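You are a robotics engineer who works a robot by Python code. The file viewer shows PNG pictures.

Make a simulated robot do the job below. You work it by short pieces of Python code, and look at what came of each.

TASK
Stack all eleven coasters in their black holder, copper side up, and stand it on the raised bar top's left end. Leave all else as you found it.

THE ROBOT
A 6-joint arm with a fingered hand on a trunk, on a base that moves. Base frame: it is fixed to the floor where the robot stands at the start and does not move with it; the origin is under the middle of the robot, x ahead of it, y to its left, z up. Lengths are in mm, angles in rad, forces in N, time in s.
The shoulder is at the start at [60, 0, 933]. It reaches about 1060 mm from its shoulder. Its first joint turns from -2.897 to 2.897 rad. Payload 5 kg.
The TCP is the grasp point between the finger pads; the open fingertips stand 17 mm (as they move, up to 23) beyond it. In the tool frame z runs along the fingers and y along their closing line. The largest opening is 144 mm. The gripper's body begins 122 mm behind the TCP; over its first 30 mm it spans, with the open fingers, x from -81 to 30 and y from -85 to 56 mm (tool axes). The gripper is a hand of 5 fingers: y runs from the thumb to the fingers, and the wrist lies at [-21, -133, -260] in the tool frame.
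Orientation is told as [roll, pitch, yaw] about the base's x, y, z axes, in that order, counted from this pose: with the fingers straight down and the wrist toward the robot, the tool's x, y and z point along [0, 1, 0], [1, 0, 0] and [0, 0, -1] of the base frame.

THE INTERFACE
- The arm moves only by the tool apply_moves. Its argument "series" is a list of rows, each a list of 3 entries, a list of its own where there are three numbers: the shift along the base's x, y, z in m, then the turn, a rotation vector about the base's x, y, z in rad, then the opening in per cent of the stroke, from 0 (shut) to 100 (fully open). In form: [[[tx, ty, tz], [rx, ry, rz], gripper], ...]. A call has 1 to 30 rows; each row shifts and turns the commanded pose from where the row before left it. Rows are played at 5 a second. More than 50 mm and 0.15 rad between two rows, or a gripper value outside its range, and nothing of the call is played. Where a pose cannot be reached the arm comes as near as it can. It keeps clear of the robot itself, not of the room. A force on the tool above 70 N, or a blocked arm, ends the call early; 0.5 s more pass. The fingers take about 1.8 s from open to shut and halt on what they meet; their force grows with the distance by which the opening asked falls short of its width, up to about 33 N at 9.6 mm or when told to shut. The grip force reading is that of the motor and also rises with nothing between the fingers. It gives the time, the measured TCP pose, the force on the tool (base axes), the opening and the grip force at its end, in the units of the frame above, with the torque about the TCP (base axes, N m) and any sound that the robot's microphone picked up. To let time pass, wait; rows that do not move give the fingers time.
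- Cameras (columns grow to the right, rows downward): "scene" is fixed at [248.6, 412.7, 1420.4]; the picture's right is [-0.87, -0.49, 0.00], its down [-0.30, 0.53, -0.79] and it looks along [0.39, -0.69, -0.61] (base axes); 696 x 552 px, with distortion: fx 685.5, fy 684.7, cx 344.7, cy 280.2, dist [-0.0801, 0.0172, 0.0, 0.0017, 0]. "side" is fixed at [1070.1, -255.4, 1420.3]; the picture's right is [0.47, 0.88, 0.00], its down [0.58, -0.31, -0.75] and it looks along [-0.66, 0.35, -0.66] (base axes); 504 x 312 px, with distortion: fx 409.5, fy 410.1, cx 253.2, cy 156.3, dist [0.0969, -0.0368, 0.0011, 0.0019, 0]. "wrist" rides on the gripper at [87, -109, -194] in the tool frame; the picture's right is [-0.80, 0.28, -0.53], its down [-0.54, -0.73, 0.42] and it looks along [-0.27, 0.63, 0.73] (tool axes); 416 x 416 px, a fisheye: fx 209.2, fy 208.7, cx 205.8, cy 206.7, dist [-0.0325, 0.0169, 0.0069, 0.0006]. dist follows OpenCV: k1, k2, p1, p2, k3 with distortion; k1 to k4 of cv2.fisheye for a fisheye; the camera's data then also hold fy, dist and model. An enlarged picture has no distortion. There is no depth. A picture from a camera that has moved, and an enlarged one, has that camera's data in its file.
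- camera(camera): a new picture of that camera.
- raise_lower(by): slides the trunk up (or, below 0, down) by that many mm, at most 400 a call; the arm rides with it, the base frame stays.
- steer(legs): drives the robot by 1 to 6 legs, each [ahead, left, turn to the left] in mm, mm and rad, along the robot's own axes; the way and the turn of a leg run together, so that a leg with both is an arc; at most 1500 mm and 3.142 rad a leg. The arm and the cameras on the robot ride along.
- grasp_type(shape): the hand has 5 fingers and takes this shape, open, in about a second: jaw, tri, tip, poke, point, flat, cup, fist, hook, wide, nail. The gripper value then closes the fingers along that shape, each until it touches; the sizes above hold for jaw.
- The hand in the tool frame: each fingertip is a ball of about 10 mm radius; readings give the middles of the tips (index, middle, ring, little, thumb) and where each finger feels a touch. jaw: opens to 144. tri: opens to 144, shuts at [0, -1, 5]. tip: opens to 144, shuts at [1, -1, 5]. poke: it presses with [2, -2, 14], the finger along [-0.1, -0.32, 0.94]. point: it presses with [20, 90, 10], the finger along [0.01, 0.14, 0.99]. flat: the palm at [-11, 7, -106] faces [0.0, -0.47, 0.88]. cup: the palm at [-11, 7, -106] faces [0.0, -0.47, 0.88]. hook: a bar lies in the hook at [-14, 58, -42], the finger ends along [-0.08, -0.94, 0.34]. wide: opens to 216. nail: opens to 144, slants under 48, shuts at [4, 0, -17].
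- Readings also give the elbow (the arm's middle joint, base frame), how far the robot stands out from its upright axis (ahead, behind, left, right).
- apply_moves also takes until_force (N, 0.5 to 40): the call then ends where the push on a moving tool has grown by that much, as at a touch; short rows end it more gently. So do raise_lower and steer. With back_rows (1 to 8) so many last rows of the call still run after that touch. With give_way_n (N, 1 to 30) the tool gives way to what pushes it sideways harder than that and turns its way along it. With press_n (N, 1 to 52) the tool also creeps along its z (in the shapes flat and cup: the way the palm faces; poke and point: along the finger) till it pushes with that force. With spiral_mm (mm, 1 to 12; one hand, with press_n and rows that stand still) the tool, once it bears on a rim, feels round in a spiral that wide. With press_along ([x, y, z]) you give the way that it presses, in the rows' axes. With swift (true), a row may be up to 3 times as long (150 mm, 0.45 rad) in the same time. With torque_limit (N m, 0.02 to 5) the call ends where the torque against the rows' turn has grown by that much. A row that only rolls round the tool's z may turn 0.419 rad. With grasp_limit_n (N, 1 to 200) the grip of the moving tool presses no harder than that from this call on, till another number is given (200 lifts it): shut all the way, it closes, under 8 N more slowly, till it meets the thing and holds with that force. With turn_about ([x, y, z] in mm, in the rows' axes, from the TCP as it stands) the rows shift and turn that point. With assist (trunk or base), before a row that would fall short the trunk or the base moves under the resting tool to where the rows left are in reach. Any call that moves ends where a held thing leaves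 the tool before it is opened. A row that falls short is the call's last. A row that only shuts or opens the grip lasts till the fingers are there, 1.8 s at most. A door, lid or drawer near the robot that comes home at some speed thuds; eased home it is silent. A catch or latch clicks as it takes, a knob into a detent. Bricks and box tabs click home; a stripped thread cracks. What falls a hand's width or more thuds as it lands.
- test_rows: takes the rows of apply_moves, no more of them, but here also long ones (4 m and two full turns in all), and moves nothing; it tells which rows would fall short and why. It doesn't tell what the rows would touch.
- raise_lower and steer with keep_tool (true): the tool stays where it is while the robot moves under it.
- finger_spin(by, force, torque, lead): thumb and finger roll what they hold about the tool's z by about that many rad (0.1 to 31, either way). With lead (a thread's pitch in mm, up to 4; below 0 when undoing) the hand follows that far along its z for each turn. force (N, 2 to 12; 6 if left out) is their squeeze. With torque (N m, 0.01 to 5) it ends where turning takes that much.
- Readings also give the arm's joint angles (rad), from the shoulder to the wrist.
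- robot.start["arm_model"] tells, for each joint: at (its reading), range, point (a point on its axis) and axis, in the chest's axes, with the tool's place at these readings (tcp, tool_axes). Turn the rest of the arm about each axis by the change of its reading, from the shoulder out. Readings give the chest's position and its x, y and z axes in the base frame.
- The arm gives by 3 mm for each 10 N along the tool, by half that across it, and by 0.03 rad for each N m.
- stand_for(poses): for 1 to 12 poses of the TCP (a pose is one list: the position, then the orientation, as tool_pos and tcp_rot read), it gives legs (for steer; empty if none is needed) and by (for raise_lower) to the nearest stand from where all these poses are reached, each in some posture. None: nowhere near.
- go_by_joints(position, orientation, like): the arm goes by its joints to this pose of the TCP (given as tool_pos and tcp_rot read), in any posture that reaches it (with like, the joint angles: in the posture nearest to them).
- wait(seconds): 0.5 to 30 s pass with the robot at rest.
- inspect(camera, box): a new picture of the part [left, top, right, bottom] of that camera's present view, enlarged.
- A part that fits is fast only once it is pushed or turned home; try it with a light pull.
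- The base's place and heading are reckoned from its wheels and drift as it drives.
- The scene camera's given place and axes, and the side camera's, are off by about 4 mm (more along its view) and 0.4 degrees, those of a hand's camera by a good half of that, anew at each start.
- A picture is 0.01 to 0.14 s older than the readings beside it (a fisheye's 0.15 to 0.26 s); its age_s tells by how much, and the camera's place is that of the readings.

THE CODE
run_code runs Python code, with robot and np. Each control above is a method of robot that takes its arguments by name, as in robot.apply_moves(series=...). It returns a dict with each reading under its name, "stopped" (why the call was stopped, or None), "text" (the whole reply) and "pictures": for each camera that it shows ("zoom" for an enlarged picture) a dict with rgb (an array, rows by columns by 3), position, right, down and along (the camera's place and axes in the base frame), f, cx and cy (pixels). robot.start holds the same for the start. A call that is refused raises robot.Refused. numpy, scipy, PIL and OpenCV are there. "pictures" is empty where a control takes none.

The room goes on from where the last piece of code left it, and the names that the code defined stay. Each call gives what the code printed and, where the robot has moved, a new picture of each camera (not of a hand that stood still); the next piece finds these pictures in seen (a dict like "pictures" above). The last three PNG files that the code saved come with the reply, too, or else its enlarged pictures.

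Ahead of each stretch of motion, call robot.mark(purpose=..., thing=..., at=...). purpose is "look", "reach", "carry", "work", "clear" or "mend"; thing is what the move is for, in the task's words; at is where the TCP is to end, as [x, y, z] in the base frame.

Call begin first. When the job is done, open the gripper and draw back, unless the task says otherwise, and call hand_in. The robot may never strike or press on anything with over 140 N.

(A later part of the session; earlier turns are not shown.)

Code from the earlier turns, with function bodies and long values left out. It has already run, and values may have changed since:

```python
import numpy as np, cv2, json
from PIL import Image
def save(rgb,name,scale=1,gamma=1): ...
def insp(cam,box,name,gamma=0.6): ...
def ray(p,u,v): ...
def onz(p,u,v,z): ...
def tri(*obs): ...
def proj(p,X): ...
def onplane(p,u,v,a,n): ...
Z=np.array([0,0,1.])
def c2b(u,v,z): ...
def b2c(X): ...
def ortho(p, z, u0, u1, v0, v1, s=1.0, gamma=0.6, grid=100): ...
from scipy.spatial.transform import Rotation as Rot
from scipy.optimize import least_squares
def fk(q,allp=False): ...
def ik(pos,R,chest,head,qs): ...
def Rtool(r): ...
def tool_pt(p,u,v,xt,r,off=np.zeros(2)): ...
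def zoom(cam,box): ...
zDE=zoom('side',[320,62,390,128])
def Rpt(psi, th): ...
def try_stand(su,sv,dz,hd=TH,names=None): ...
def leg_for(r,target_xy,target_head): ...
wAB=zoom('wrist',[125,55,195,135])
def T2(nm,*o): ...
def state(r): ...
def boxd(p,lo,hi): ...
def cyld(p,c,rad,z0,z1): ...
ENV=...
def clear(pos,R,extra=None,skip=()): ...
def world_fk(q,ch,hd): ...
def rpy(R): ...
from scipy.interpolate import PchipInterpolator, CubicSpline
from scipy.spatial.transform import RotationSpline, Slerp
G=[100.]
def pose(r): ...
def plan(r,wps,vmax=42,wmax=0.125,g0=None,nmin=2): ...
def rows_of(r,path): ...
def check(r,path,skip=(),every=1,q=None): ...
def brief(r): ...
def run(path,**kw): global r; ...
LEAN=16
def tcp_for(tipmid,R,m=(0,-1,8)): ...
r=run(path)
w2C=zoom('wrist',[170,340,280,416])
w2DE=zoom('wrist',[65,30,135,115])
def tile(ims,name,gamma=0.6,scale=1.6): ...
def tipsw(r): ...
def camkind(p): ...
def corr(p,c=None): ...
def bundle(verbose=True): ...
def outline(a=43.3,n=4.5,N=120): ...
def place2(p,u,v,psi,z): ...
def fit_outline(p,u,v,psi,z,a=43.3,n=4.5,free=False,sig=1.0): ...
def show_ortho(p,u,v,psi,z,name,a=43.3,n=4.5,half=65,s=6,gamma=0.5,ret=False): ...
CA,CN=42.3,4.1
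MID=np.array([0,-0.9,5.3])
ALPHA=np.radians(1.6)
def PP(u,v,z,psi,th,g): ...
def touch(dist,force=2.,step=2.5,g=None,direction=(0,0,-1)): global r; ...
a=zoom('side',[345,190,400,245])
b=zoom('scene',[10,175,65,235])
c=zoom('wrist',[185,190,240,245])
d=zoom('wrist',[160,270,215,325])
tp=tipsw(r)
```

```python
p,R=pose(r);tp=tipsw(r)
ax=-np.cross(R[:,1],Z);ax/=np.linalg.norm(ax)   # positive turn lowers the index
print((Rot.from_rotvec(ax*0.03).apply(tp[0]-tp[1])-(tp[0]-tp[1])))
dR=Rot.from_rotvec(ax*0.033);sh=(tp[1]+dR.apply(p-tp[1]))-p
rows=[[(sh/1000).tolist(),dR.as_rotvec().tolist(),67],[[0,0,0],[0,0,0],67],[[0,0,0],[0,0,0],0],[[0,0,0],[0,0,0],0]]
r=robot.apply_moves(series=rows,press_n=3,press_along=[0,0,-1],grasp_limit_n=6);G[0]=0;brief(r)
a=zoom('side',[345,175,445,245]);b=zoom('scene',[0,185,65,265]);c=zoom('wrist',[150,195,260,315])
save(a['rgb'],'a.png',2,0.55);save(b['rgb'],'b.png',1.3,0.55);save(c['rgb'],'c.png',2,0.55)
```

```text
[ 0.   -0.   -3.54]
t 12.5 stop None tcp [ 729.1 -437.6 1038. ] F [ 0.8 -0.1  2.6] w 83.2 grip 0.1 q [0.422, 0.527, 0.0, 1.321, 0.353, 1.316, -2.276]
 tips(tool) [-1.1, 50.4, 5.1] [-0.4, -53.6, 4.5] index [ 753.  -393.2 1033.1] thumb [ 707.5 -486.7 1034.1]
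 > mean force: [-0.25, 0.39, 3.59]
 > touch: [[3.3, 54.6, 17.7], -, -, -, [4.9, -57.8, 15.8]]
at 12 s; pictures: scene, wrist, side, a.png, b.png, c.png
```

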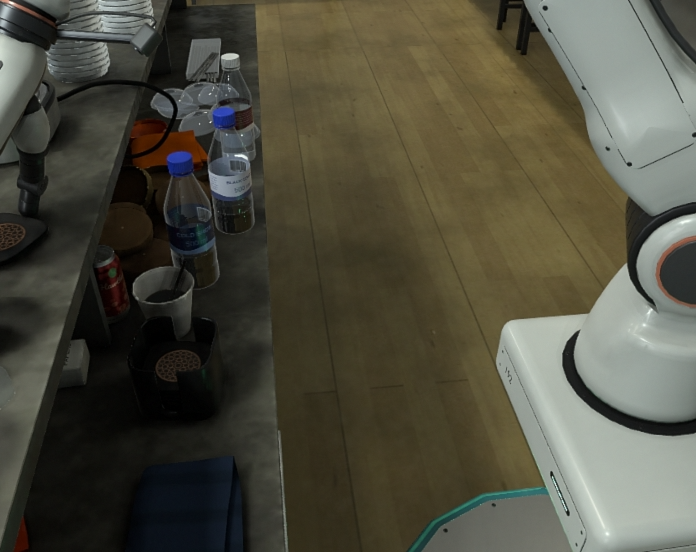

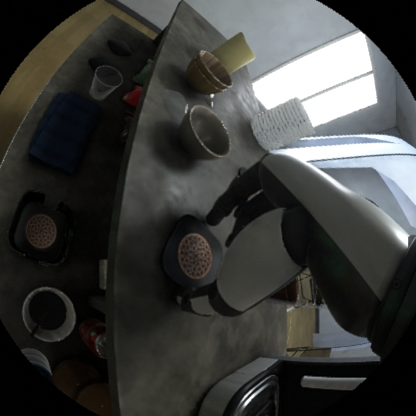

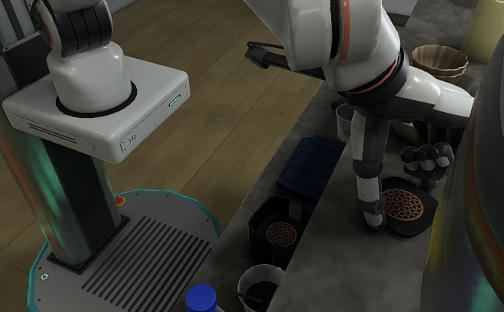

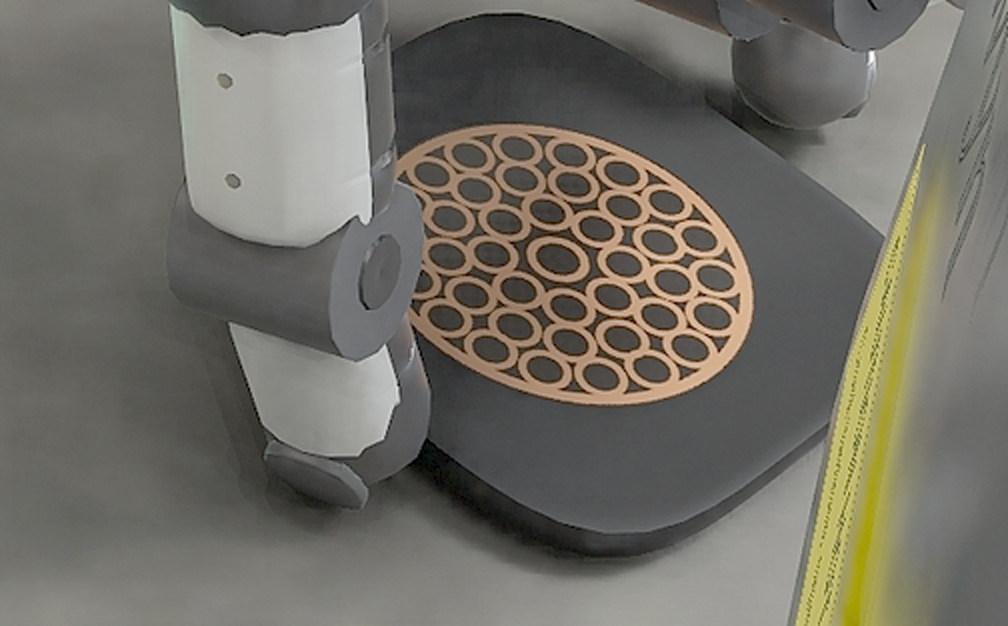

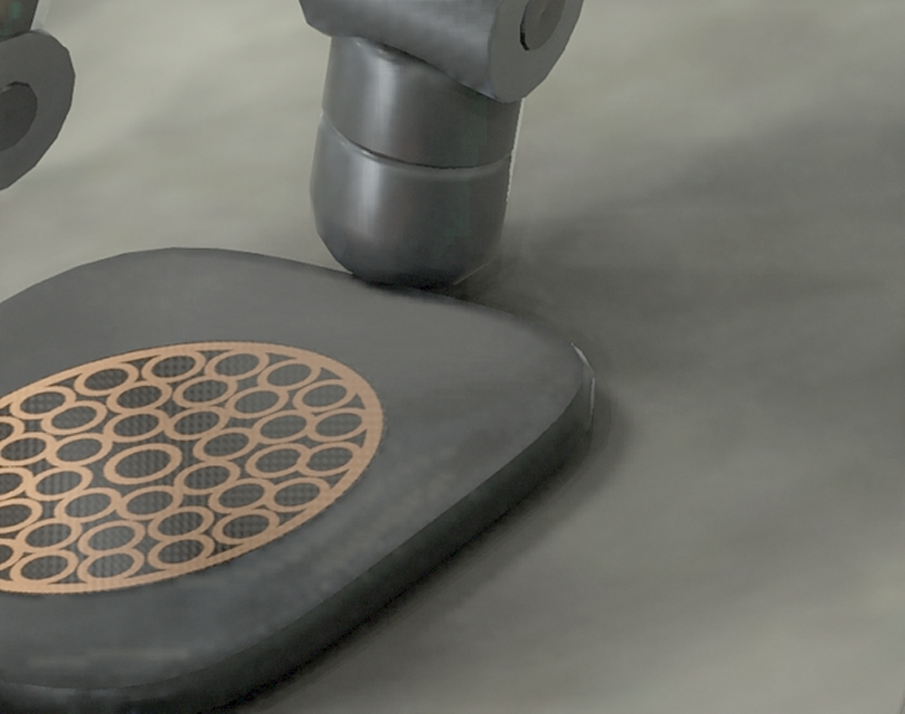

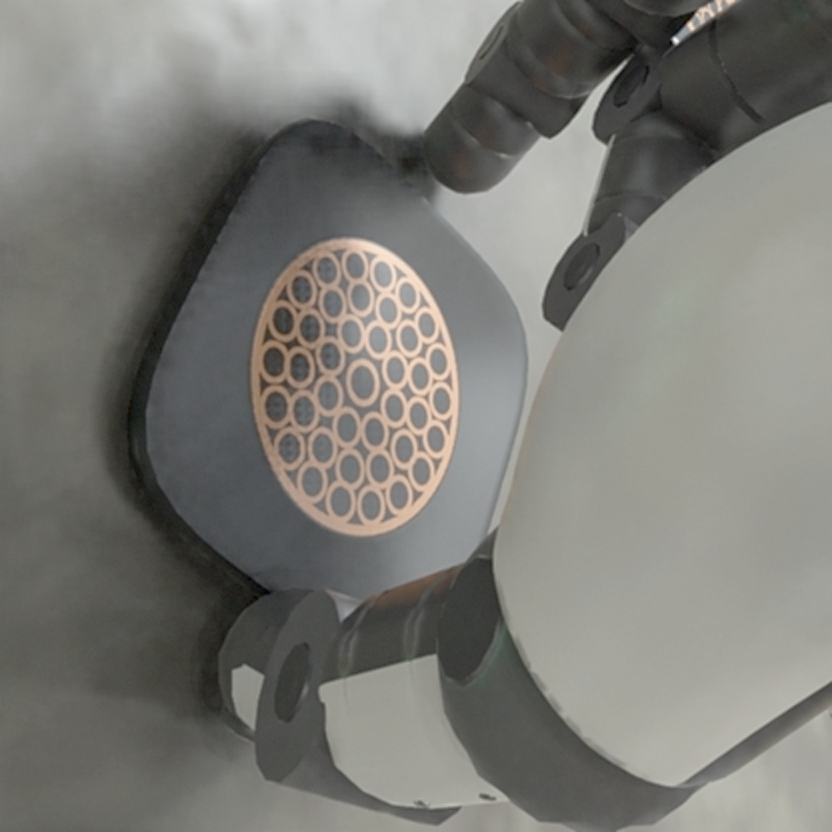

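```python
r=robot.apply_moves(series=[[[0,0,0],[0,0,0],0]]*4,press_n=3,press_along=[0,0,-1]);brief(r)
def look3():
    a=zoom('side',[345,175,445,245]);b=zoom('scene',[0,185,65,265]);c=zoom('wrist',[150,195,260,315])
    save(a['rgb'],'a.png',2,0.55);save(b['rgb'],'b.png',1.3,0.55);save(c['rgb'],'c.png',2,0.55);return a,b,c
a,b,c=look3()
```

```text
t 13.8 stop None tcp [ 729.1 -437.7 1038.3] F [-0.5  0.1  4.8] w 73.4 grip 5.1 q [0.422, 0.527, 0.0, 1.321, 0.353, 1.314, -2.274]
 tips(tool) [0.3, 45.2, 5.3] [-0.1, -49.4, 5.1] index [ 749.7 -397.5 1033. ] thumb [ 709.2 -483.  1033.6]
 > mean force: [-0.22, 0.11, 4.1]
 > touch: [[2.1, 42.0, 11.5], -, -, -, [1.9, -45.6, 11.6]]
at 14 s; pictures: scene, wrist, side, a.png, b.png, c.png
```

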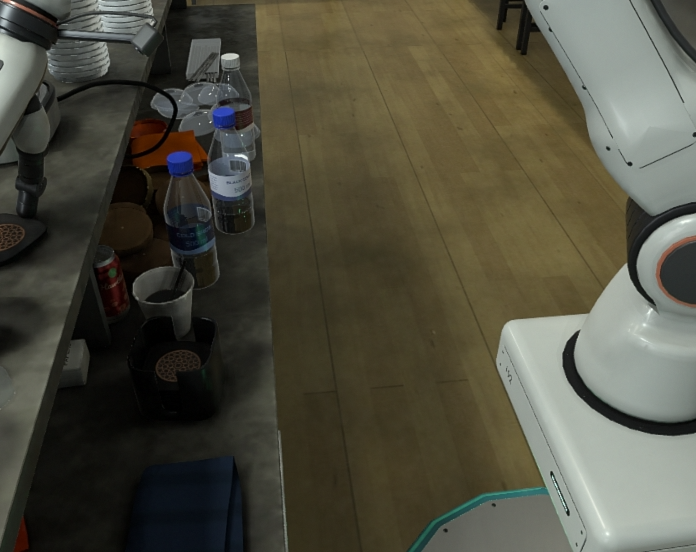

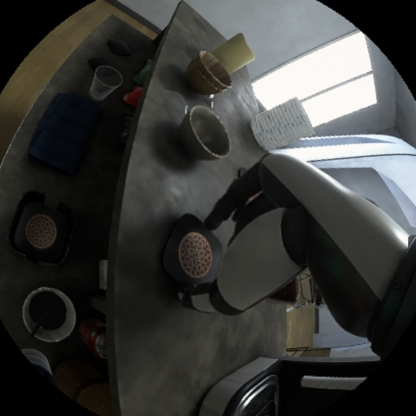

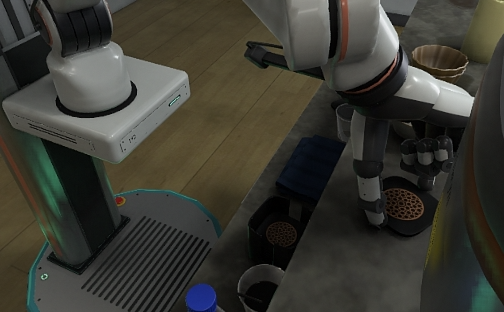

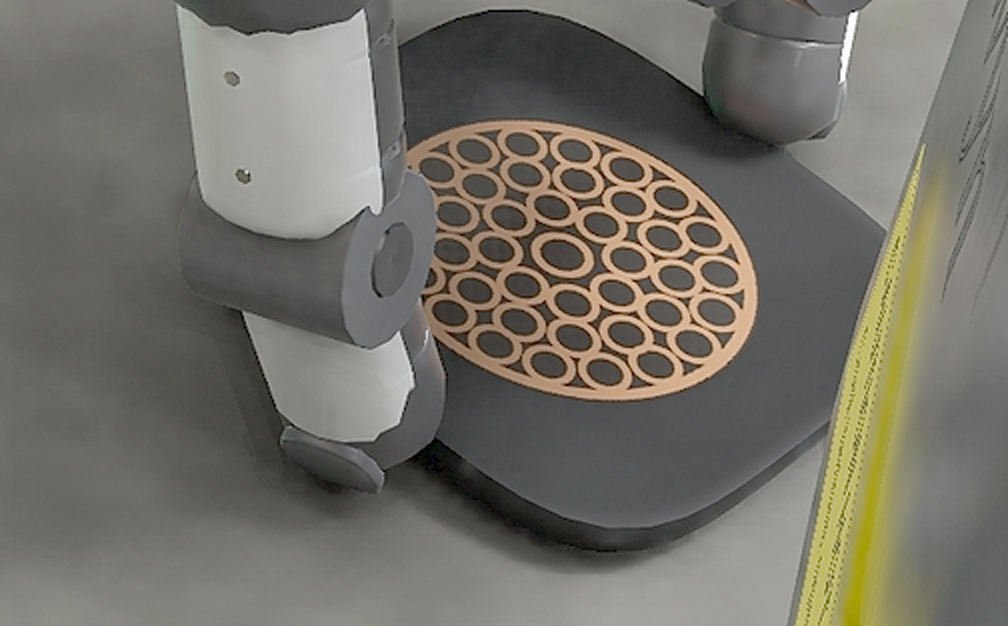

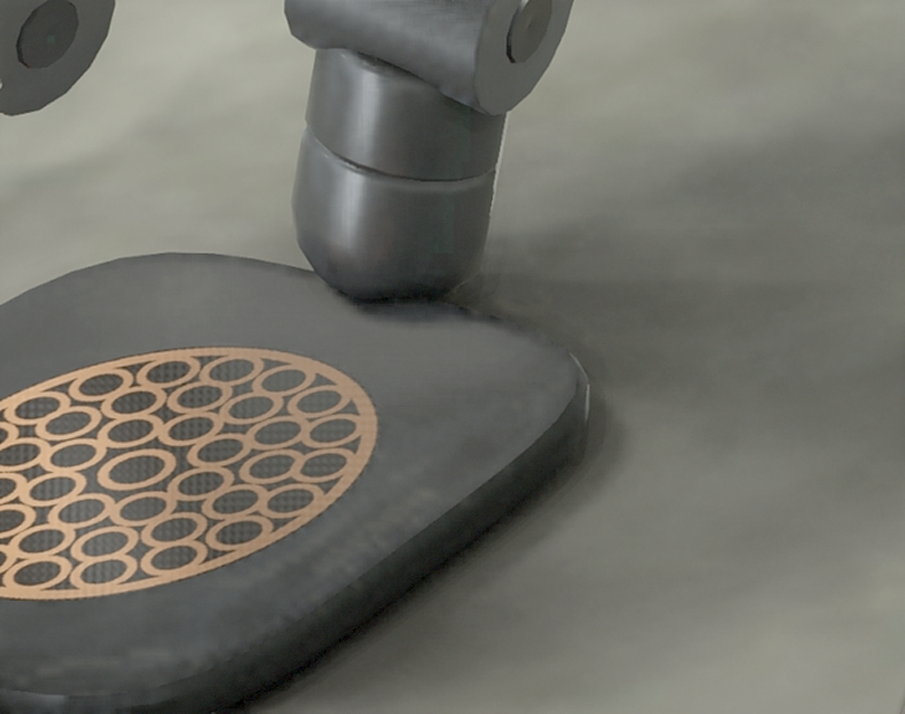

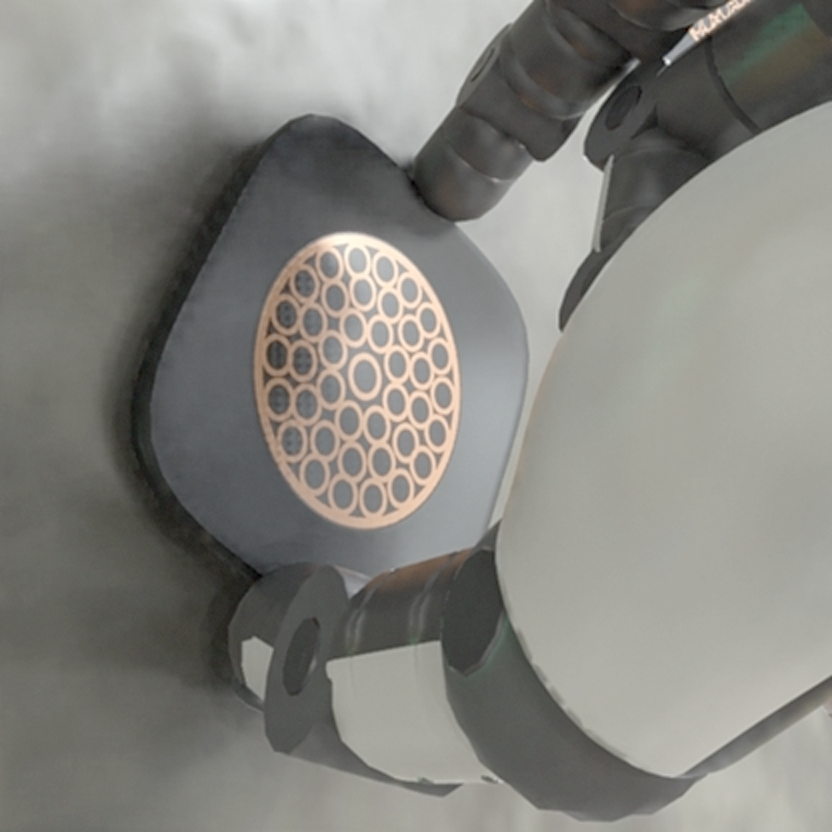

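```python
robot.mark(purpose='carry',thing='coaster to the black holder',at=c2b(563,-415.7,880).tolist())
r=robot.apply_moves(series=[[[0,0,d/1000],[0,0,0],0] for d in(3,6,8,8)]);brief(r)
a,b,c=look3()
```

```text
t 15.2 stop stopped in row 4: the held thing left the tool; the commanded pose is now the measured one tcp [ 727.7 -435.7 1054.4] F [0.3 0.4 0.8] w 37.9 grip 0.1 q [0.422, 0.518, 0.0, 1.293, 0.328, 1.351, -2.26]
 tips(tool) [1.0, 28.3, 6.1] [0.4, -31.9, 4.9] index [ 740.5 -410.5 1048.2] thumb [ 715.  -465.  1049.7]
 > stopped in row 4: the held thing left the tool; the commanded pose is now the measured one
at 15 s; pictures: scene, wrist, side, a.png, b.png, c.png
```

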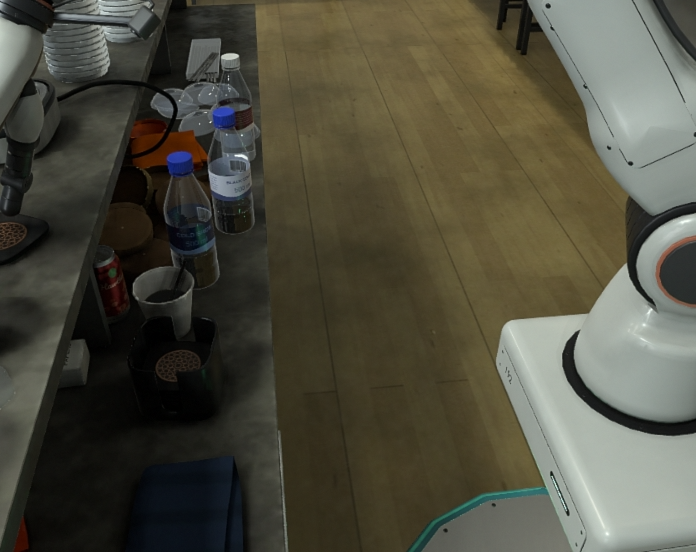

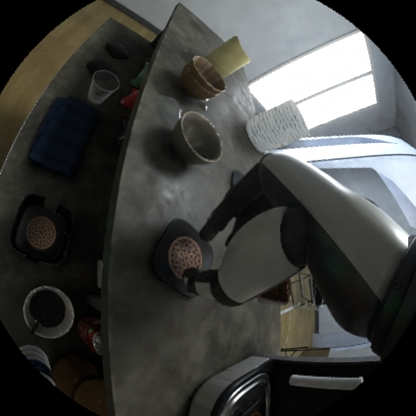

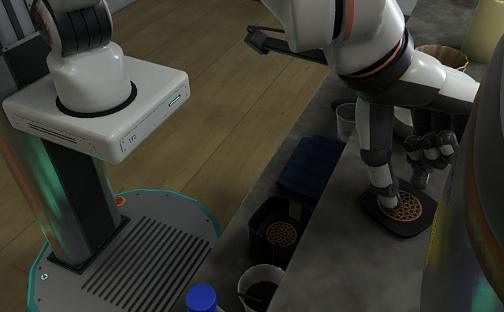

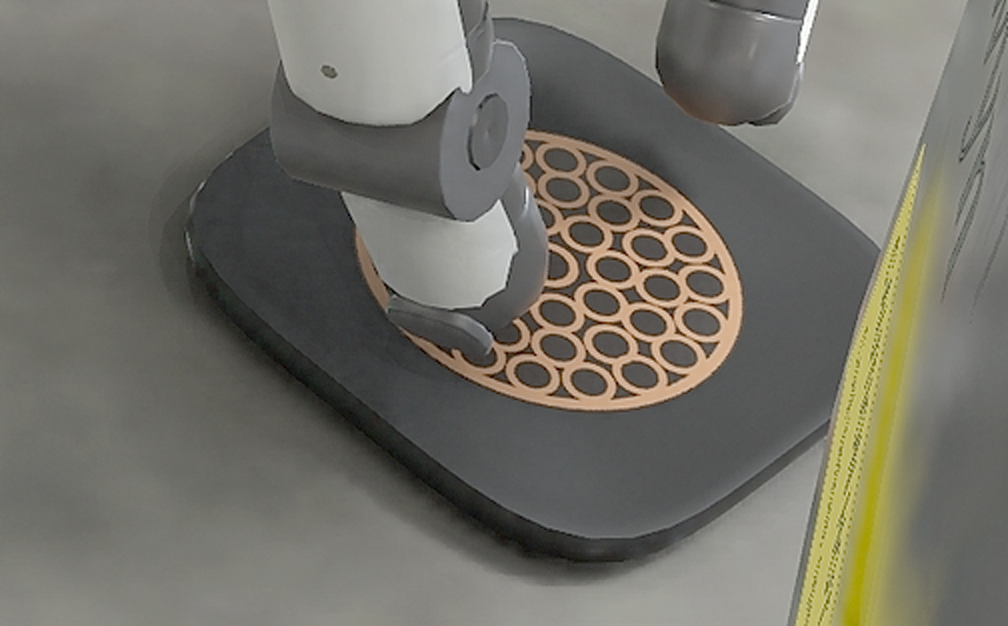

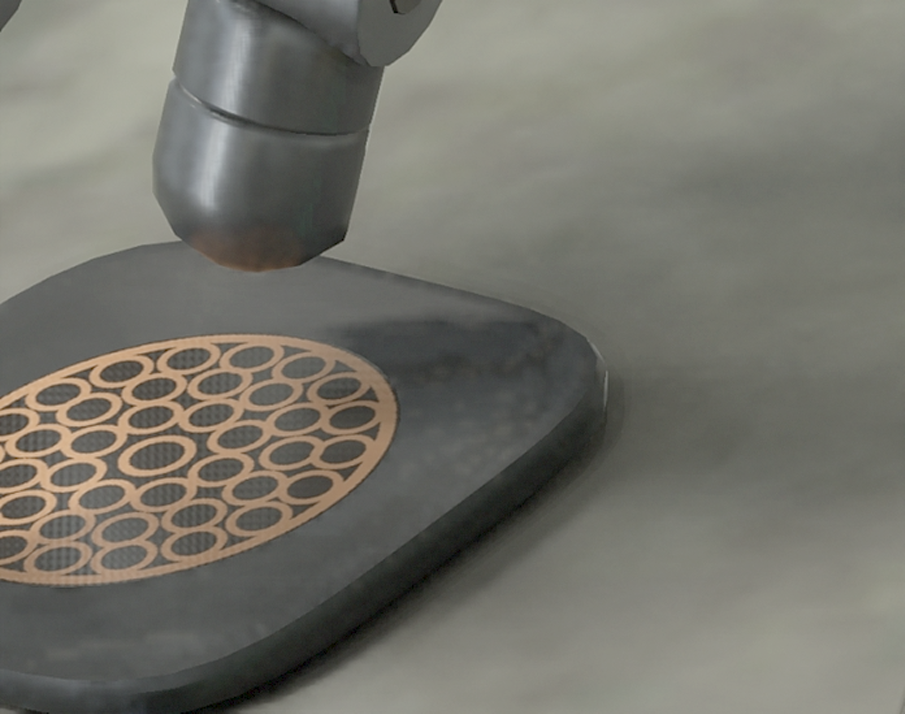

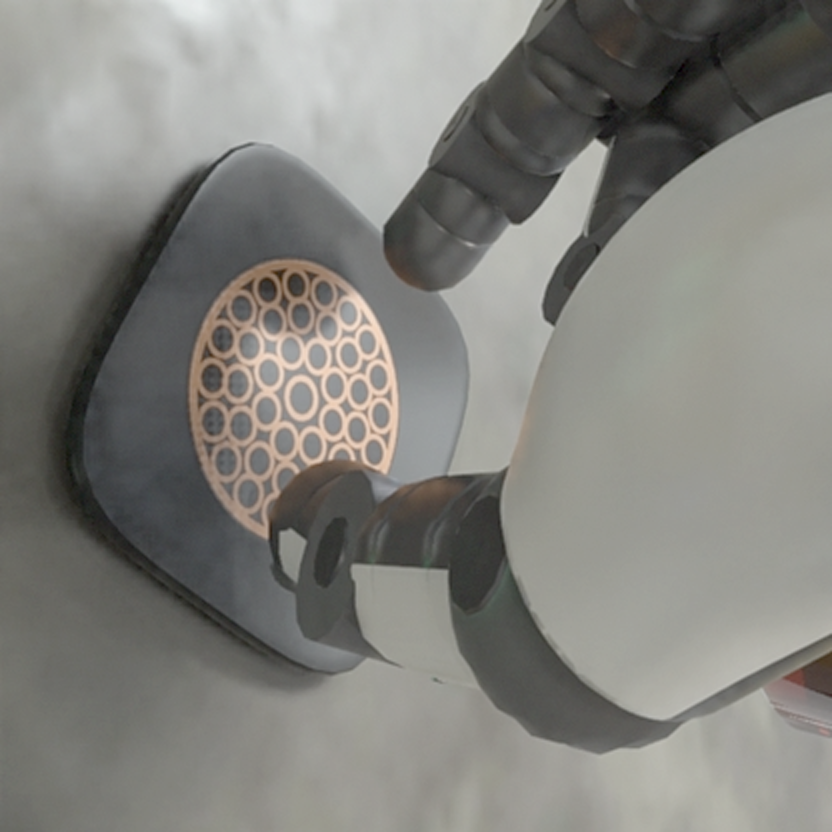

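```python
W3=seen['wrist'];w3A=c
print('A wrist',b2c(onz(corr(c),301/2,398/2,1026.4)),'scene',b2c(onz(corr(b),156/1.3,455/1.3,1026.4)))
x=fit_outline(c,725.5,-441,64,1026,CA,CN);print(x)
xB=fit_outline(wAB,873,-307,81,1026,CA,CN);print('B',xB,b2c(onz(corr(wAB),188,142,1026.4)))
w3DE=zoom('wrist',[85,22,145,110]);w3C=zoom('wrist',[175,350,285,416])
Image.fromarray(np.hstack([show_ortho(c,*x,1026,'',CA,CN,s=5,ret=True),show_ortho(wAB,*xB,1026,'',CA,CN,s=5,ret=True)])).save('a.png')
Image.fromarray(np.vstack([ortho(corr(p),807,440,700,-120,330,2.5,0.45,grid=20) for p in(w2DE,zDE)])).save('b.png')
tile([w2C,w3C],'c.png',0.55,2)
```

```text
A wrist [ 726.72 -440.55 1026.4 ] scene [ 726.29 -440.86 1026.4 ]
[ 727.5  -442.02   63.66]
B [ 873.51 -305.33   80.32] [ 870.58 -306.74 1026.4 ]
at 16 s; pictures: a.png, b.png, c.png
```

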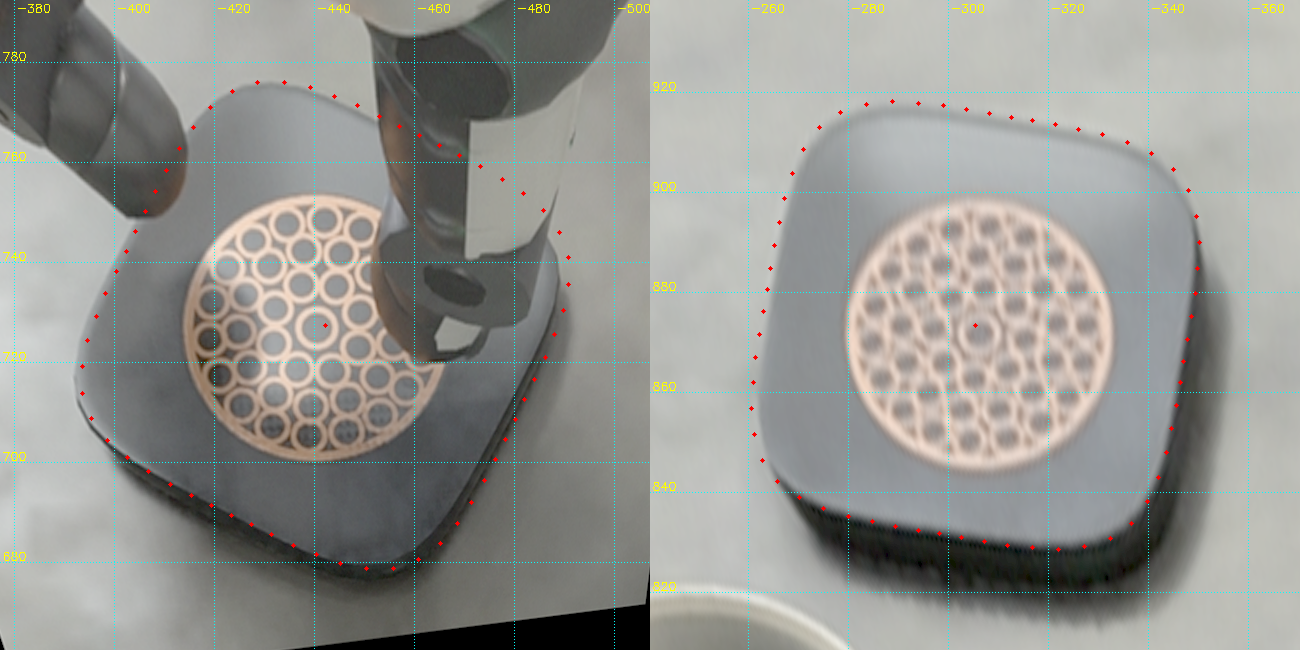

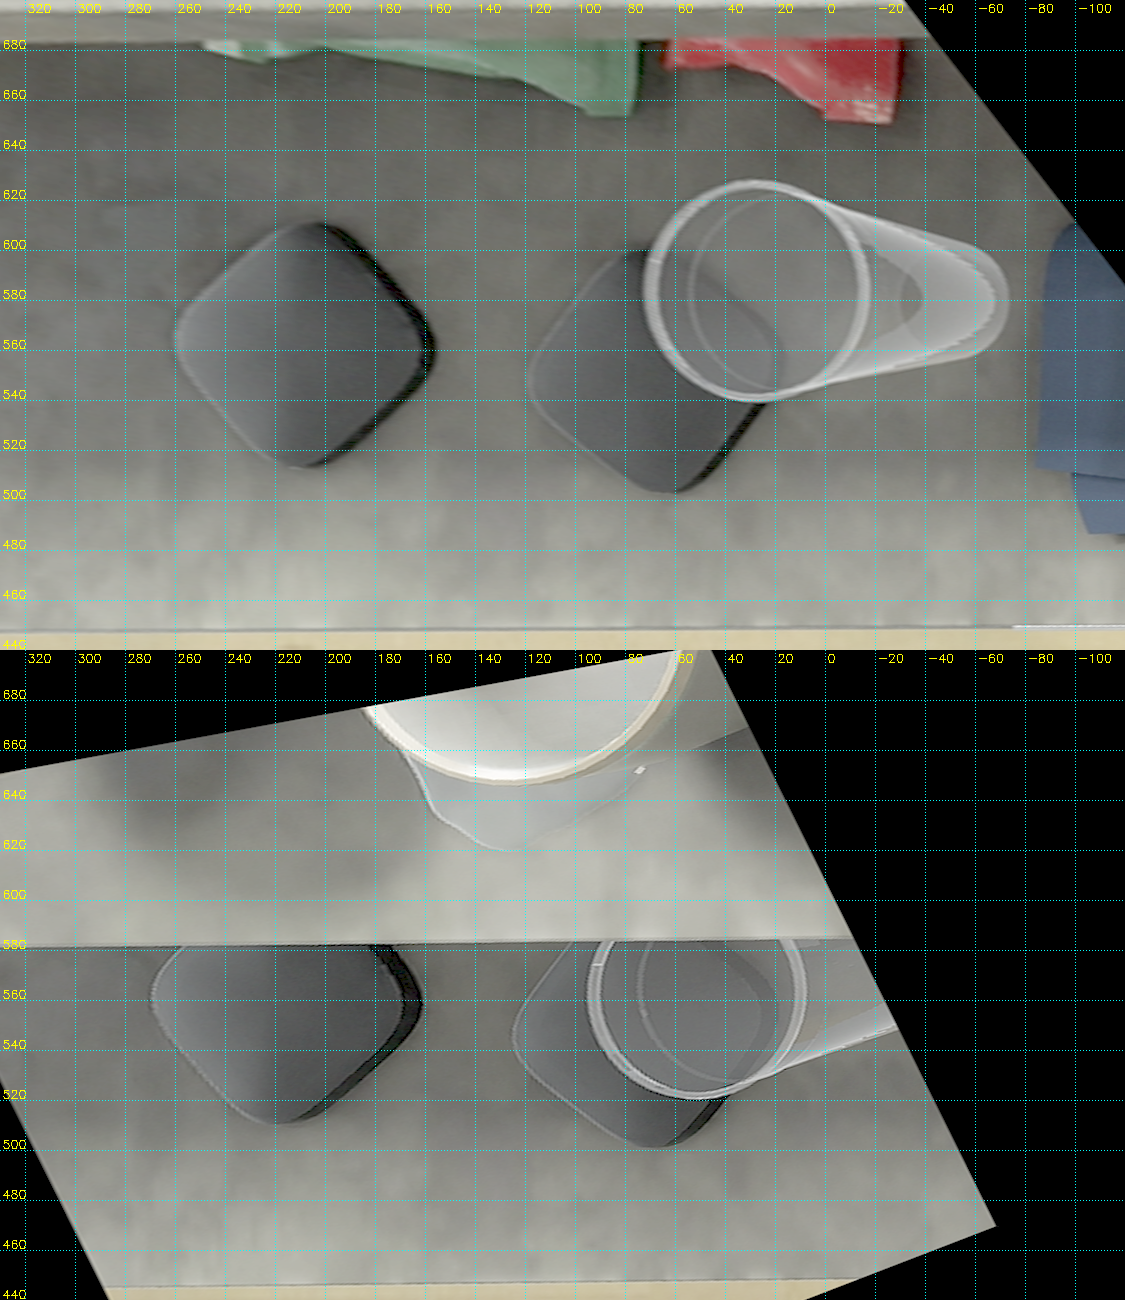

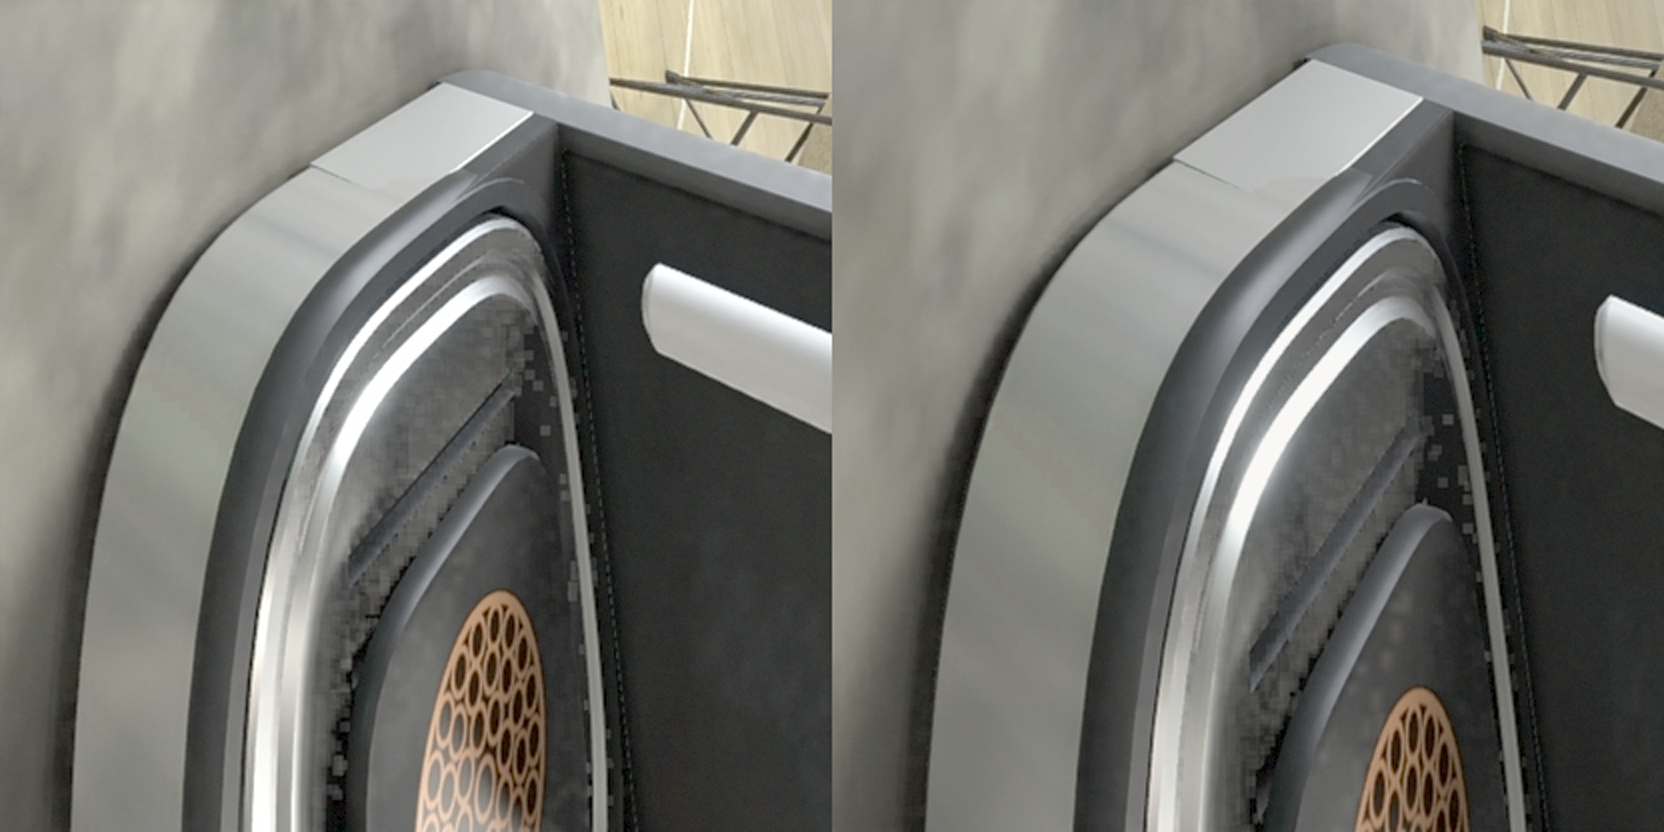

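```python
MID=np.array([-0.2,-1.0,5.2])
def RP(psi,th,tilt=0.):
    R=Rpt(psi,th);ax=-np.cross(R[:,1],Z);ax/=np.linalg.norm(ax)
    return Rot.from_rotvec(ax*np.radians(tilt)).as_matrix()@R
def PP(u,v,z,psi,th,g,tilt=0.):
    R=RP(psi,th,tilt);return (c2b(u,v,z)-R@MID,R,g)
FL=76
ENV['bar']=('b',(631,-2000,995),(1010,440,1020));ENV['counter']=('b',(449,-2000,0),(1000,440,801))
ch,hd,q=state(r);print(q)
pre=PP(726.5-10,-440.7+5,1030+30,63.8,FL,70,1.3)
qt,e=ik(pre[0],pre[1],ch,hd,[0.5,0.3,0,2.1,-1,-1.3,-0.3]);print(qt,e)
for t in np.linspace(0,1,11):
    p,R,arm=world_fk(q+(qt-q)*t,ch,hd);print(round(t,1),b2c(p).round(0),b2c(R[:,2]),clear(p,R,arm))
print('cartesian, same branch')
path=plan(r,[pre]);check(r,path)
print(robot.test_rows(series=rows_of(r,path))['text'])
```

```text
[ 0.42  0.52  0.    1.29  0.33  1.35 -2.26]
[ 0.41  0.17  0.    2.23 -0.63 -0.94 -0.63] 3.040347641197451e-13
0.0 [ 728. -435. 1055.] [ 0.25 -0.12 -0.96] [('bar', (19, 0)), ('bowl', (46, 2)), ('mhead', (70, 32))]
0.1 [ 718. -488. 1024.] [ 0.2  -0.32 -0.93] [('bar', (-11, 0)), ('mbase', (61, 1)), ('mhead', (82, 23))]
0.2 [ 709. -537. 1007.] [ 0.17 -0.48 -0.86] [('bar', (-12, 2)), ('mbase', (48, 1)), ('b1', (79, 1))]
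0.3 [ 703. -579. 1002.] [ 0.17 -0.62 -0.76] [('bar', (-13, 3)), ('mbase', (29, 14)), ('b1', (59, 1))]
0.4 [ 703. -608. 1008.] [ 0.21 -0.72 -0.66] [('bar', (-13, 3)), ('mbase', (7, 12)), ('b1', (56, 1))]
0.5 [ 708. -622. 1019.] [ 0.27 -0.79 -0.55] [('bar', (-12, 2)), ('mbase', (-1, 12)), ('wand', (63, 13))]
0.6 [ 717. -619. 1034.] [ 0.37 -0.81 -0.45] [('bar', (-12, 2)), ('mbase', (5, 0)), ('wand', (64, 13))]
0.7 [ 726. -598. 1047.] [ 0.49 -0.79 -0.37] [('bar', (-2, 0)), ('mbase', (26, 10)), ('wand', (83, 11))]
0.8 [ 731. -558. 1057.] [ 0.62 -0.72 -0.3 ] [('bar', (13, 0)), ('mbase', (28, 1)), ('glass', (85, 0))]
0.9 [ 728. -502. 1062.] [ 0.76 -0.6  -0.26] [('bar', (23, 0)), ('mbase', (46, 1)), ('bowl', (71, 17))]
1.0 [ 712. -433. 1061.] [ 0.87 -0.43 -0.24] [('bar', (27, 0)), ('bowl', (29, 3)), ('mbase', (104, 1))]
cartesian, same branch
0 [ 727. -436. 1055.] [ 0.42  0.47  1.38  0.39  1.26 -2.31] 0.0 [('bar', (19, 0)), ('bowl', (46, 2)), ('mhead', (87, 32))]
1 [ 725. -435. 1056.] [ 0.42  0.38  1.53  0.52  1.1  -2.4 ] 0.0 [('bar', (20, 0)), ('bowl', (43, 3)), ('mbase', (98, 1))]
2 [ 723. -435. 1056.] [ 0.42  0.31  1.66  0.67  0.95 -2.53] 0.0 [('bar', (21, 0)), ('bowl', (39, 3)), ('mbase', (99, 1))]
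3 [ 721. -434. 1057.] [ 0.42  0.25  1.78  0.85  0.83 -2.71] 0.0 [('bar', (21, 0)), ('bowl', (36, 3)), ('mbase', (100, 1))]
4 [ 720. -434. 1058.] [ 0.41  0.2   1.9   1.09  0.74 -2.96] 0.0 [('bar', (22, 0)), ('bowl', (33, 3)), ('mbase', (100, 1))]
5 [ 718. -434. 1059.] [ 0.39  0.17  1.93  1.15  0.66 -3.  ] 16.6 [('bar', (24, 0)), ('bowl', (31, 3)), ('mbase', (101, 1))]
6 [ 716. -433. 1059.] [ 0.36  0.14  1.96  1.18  0.58 -3.  ] 36.5 [('bar', (25, 0)), ('bowl', (30, 3)), ('mbase', (102, 1))]
7 [ 714. -433. 1060.] [ 0.33  0.11  1.98  1.2   0.5  -3.  ] 56.5 [('bar', (26, 0)), ('bowl', (29, 3)), ('mbase', (103, 1))]
8 [ 713. -433. 1061.] [ 0.31  0.1   1.99  1.21  0.44 -3.  ] 72.6 [('bar', (27, 0)), ('bowl', (29, 3)), ('mbase', (104, 1))]
9 [ 712. -433. 1061.] [ 0.3   0.09  2.    1.21  0.42 -3.  ] 79.6 [('bar', (27, 0)), ('bowl', (29, 3)), ('mbase', (104, 1))]
would fall short: row 6, 7, 8, 9 (row 6: joint 6 at its end (1 is at the shoulder); short by 2.0 mm and 0.087 rad; another posture of the arm reaches the last pose; with assist the robot looks for a place from which the rows are in reach)
fingertips at the last pose, as now bent (base frame): [[834.0, 84.0, 1057.0], [771.0, 56.0, 1088.0], [766.0, 51.0, 1114.0], [761.0, 49.0, 1131.0], [839.0, 56.0, 1060.0]]
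at 16 s; pictures: scene, wrist, side
```

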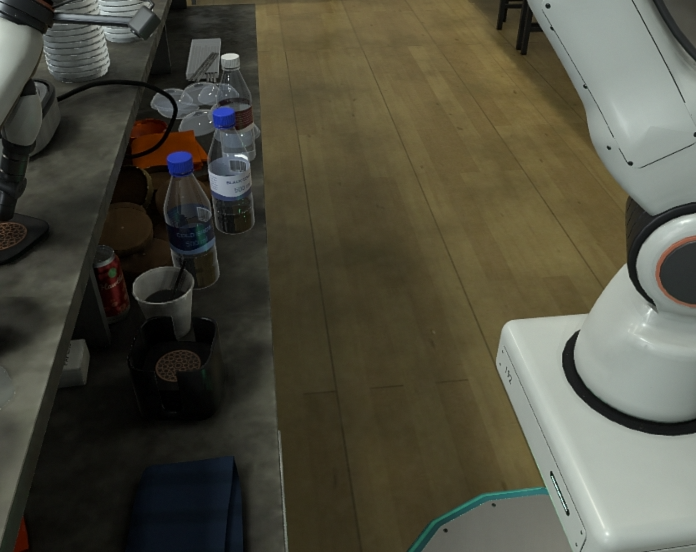

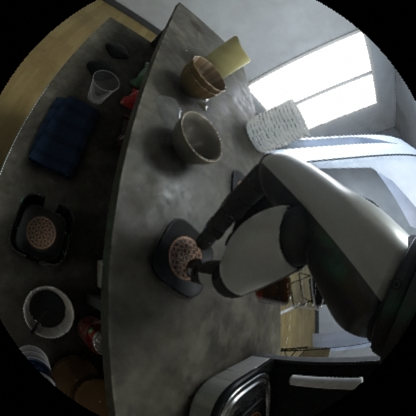

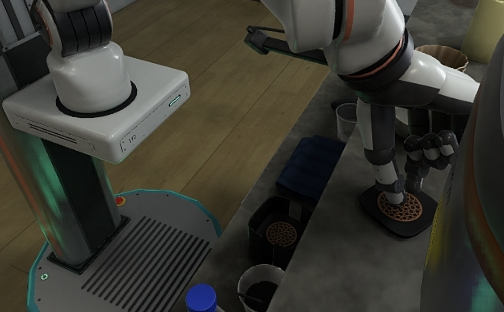

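```python
def wrist_path(r,qt,via,g1,vmax=42,wmax=0.12,jmax=0.24,wvia=None):
    """wrist joints run evenly to qt while the TCP follows the via points (counter frame)"""
    ch,hd,q=state(r);p0,Ra=pose(r)
    pf,Rf,_=world_fk(q,ch,hd);dp=p0-pf;dR=Rot.from_matrix(Ra@Rf.T).as_rotvec()
    pe,_,_=world_fk(qt,ch,hd)
    pts=np.vstack([b2c(pf),*via,b2c(pe)]);f=PchipInterpolator(np.linspace(0,1,len(pts)),pts)
    W_=np.vstack([q[4:]]+(list(wvia) if wvia else [])+[qt[4:]]);fw=PchipInterpolator(np.linspace(0,1,len(W_)),W_)
    out=[];qq=q.copy()
    for t in np.linspace(0,1,81):
        qq[4:]=fw(t)
        def res(x):
            z=qq.copy();z[[0,1,3]]=x;return world_fk(z,ch,hd)[0]-c2b(*f(t))
        qq[[0,1,3]]=least_squares(res,qq[[0,1,3]]).x
        p,R,_=world_fk(qq,ch,hd);out.append((p+dp*(1-t),Rot.from_rotvec(dR*(1-t)).as_matrix()@R,qq.copy()))
    c=np.r_[0,np.cumsum([max(np.linalg.norm(b[0]-a[0])/vmax,Rot.from_matrix(b[1]@a[1].T).magnitude()/wmax,np.abs(b[2]-a[2]).max()/jmax) for a,b in zip(out,out[1:])])]
    n=int(np.ceil(c[-1]+1.3));w=np.ones(n);w[0]=0.55;w[-1]=0.35;w[-2]=0.8
    cs=np.cumsum(w)/w.sum()*c[-1];cs[-1]=c[-1]
    sl=Slerp(c,Rot.from_matrix([o[1] for o in out]));Pm=np.array([o[0] for o in out])
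    return [(np.array([np.interp(x,c,Pm[:,k]) for k in range(3)]),sl(x).as_matrix(),G[0]+(g1-G[0])*min(1,1.5*(i+1)/n)) for i,x in enumerate(cs)]
path=wrist_path(r,qt,[(705,-450,1085),(695,-450,1085)],70)
check(r,path)
print(robot.test_rows(series=rows_of(r,path))['text'])
```

```text
0 [ 725. -438. 1058.] [ 0.4   0.48  1.33  0.3   1.28 -2.22] 0.0 [('bar', (19, 0)), ('bowl', (48, 2)), ('mhead', (84, 32))]
1 [ 720. -441. 1066.] [ 0.37  0.41  1.41  0.25  1.15 -2.13] 0.0 [('bar', (21, 0)), ('bowl', (48, 3)), ('mbase', (97, 1))]
2 [ 716. -445. 1073.] [ 0.33  0.33  1.49  0.19  1.02 -2.03] 0.0 [('bar', (24, 0)), ('bowl', (49, 3)), ('mbase', (99, 1))]
3 [ 711. -448. 1079.] [ 0.29  0.27  1.58  0.13  0.87 -1.92] 0.0 [('bar', (26, 0)), ('bowl', (49, 3)), ('mbase', (102, 1))]
4 [ 707. -450. 1083.] [ 0.25  0.2   1.68  0.06  0.71 -1.81] 0.0 [('bar', (28, 0)), ('bowl', (49, 3)), ('mbase', (107, 1))]
5 [ 704. -451. 1084.] [ 0.21  0.15  1.79 -0.01  0.53 -1.68] 0.0 [('bar', (28, 0)), ('bowl', (47, 3)), ('mbase', (112, 1))]
6 [ 700. -451. 1085.] [ 0.19  0.1   1.91 -0.09  0.34 -1.55] 0.0 [('bar', (29, 0)), ('bowl', (45, 3)), ('mbase', (116, 1))]
7 [ 697. -450. 1085.] [ 0.18  0.05  2.02 -0.16  0.14 -1.42] 0.0 [('bar', (31, 0)), ('bowl', (44, 3)), ('mbase', (118, 1))]
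8 [ 695. -450. 1085.] [ 0.2   0.03  2.12 -0.3  -0.07 -1.22] 0.0 [('bar', (34, 0)), ('bowl', (43, 4)), ('mbase', (118, 1))]
9 [ 695. -450. 1084.] [ 0.23  0.02  2.2  -0.37 -0.29 -1.09] 0.0 [('bar', (37, 0)), ('bowl', (43, 3)), ('mbase', (115, 1))]
10 [ 699. -446. 1079.] [ 0.29  0.04  2.24 -0.46 -0.52 -0.93] 0.0 [('bar', (36, 0)), ('bowl', (39, 3)), ('mbase', (110, 1))]
11 [ 705. -440. 1071.] [ 0.34  0.1   2.26 -0.54 -0.72 -0.79] 0.0 [('bar', (32, 0)), ('bowl', (34, 3)), ('mbase', (106, 1))]
12 [ 710. -435. 1064.] [ 0.39  0.15  2.24 -0.61 -0.87 -0.68] 0.0 [('bar', (29, 0)), ('bowl', (30, 3)), ('mbase', (105, 1))]
13 [ 712. -433. 1061.] [ 0.41  0.17  2.23 -0.63 -0.94 -0.63] 0.0 [('bar', (27, 0)), ('bowl', (29, 3)), ('mbase', (104, 1))]
every row is in reach
fingertips at the last pose, as now bent (base frame): [[834.0, 84.0, 1057.0], [770.0, 56.0, 1088.0], [766.0, 51.0, 1113.0], [760.0, 48.0, 1131.0], [838.0, 55.0, 1060.0]]
at 16 s; pictures: scene, wrist, side
```

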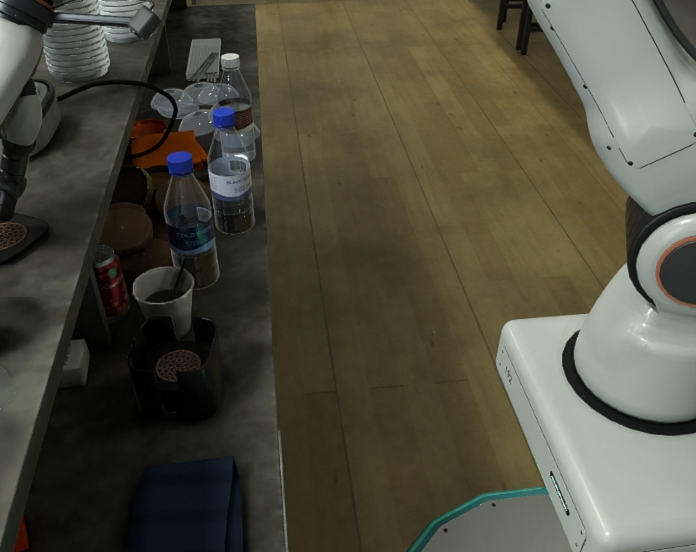

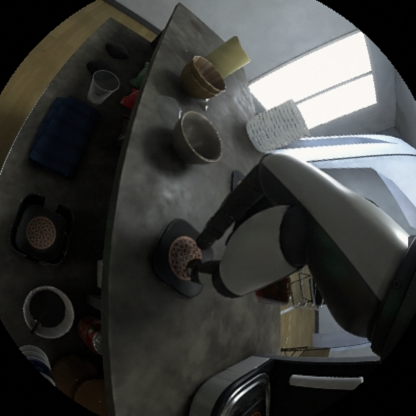

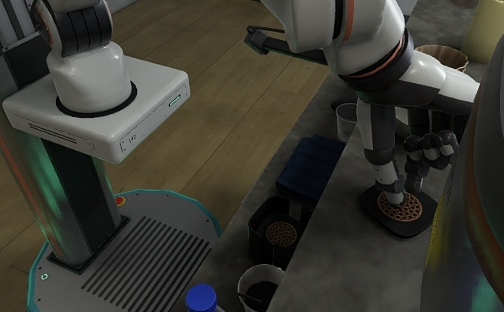

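```python
robot.mark(purpose='mend',thing='coaster on the bar top, gripped anew with a flat hand',at=c2b(722,-438,1031).tolist())
run(path)
a=zoom('side',[300,150,450,260]);b=zoom('scene',[0,130,130,280])
save(a['rgb'],'a.png',2,0.55);save(b['rgb'],'b.png',1.3,0.55)
print(proj(corr(a),tipsw(r))*2,proj(corr(b),tipsw(r))*1.3)
```

```text
t 19.6 stop None tcp [ 712.3 -432.2 1059.6] F [-0.1  0.1  0.2] w 98.4 grip 0.0 q [0.407, 0.173, 0.0, 2.229, -0.635, -0.932, -0.632]
 tips(tool) [0.3, 59.5, 5.6] [-0.4, -61.1, 3.8] index [ 743.4 -381.3 1056.5] thumb [ 688.7 -488.7 1060.5]
[[805.22  71.76]
 [452.08 293.32]] [[-136.18  548.49]
 [ 269.31  255.15]]
at 20 s; pictures: scene, wrist, side, a.png, b.png
```

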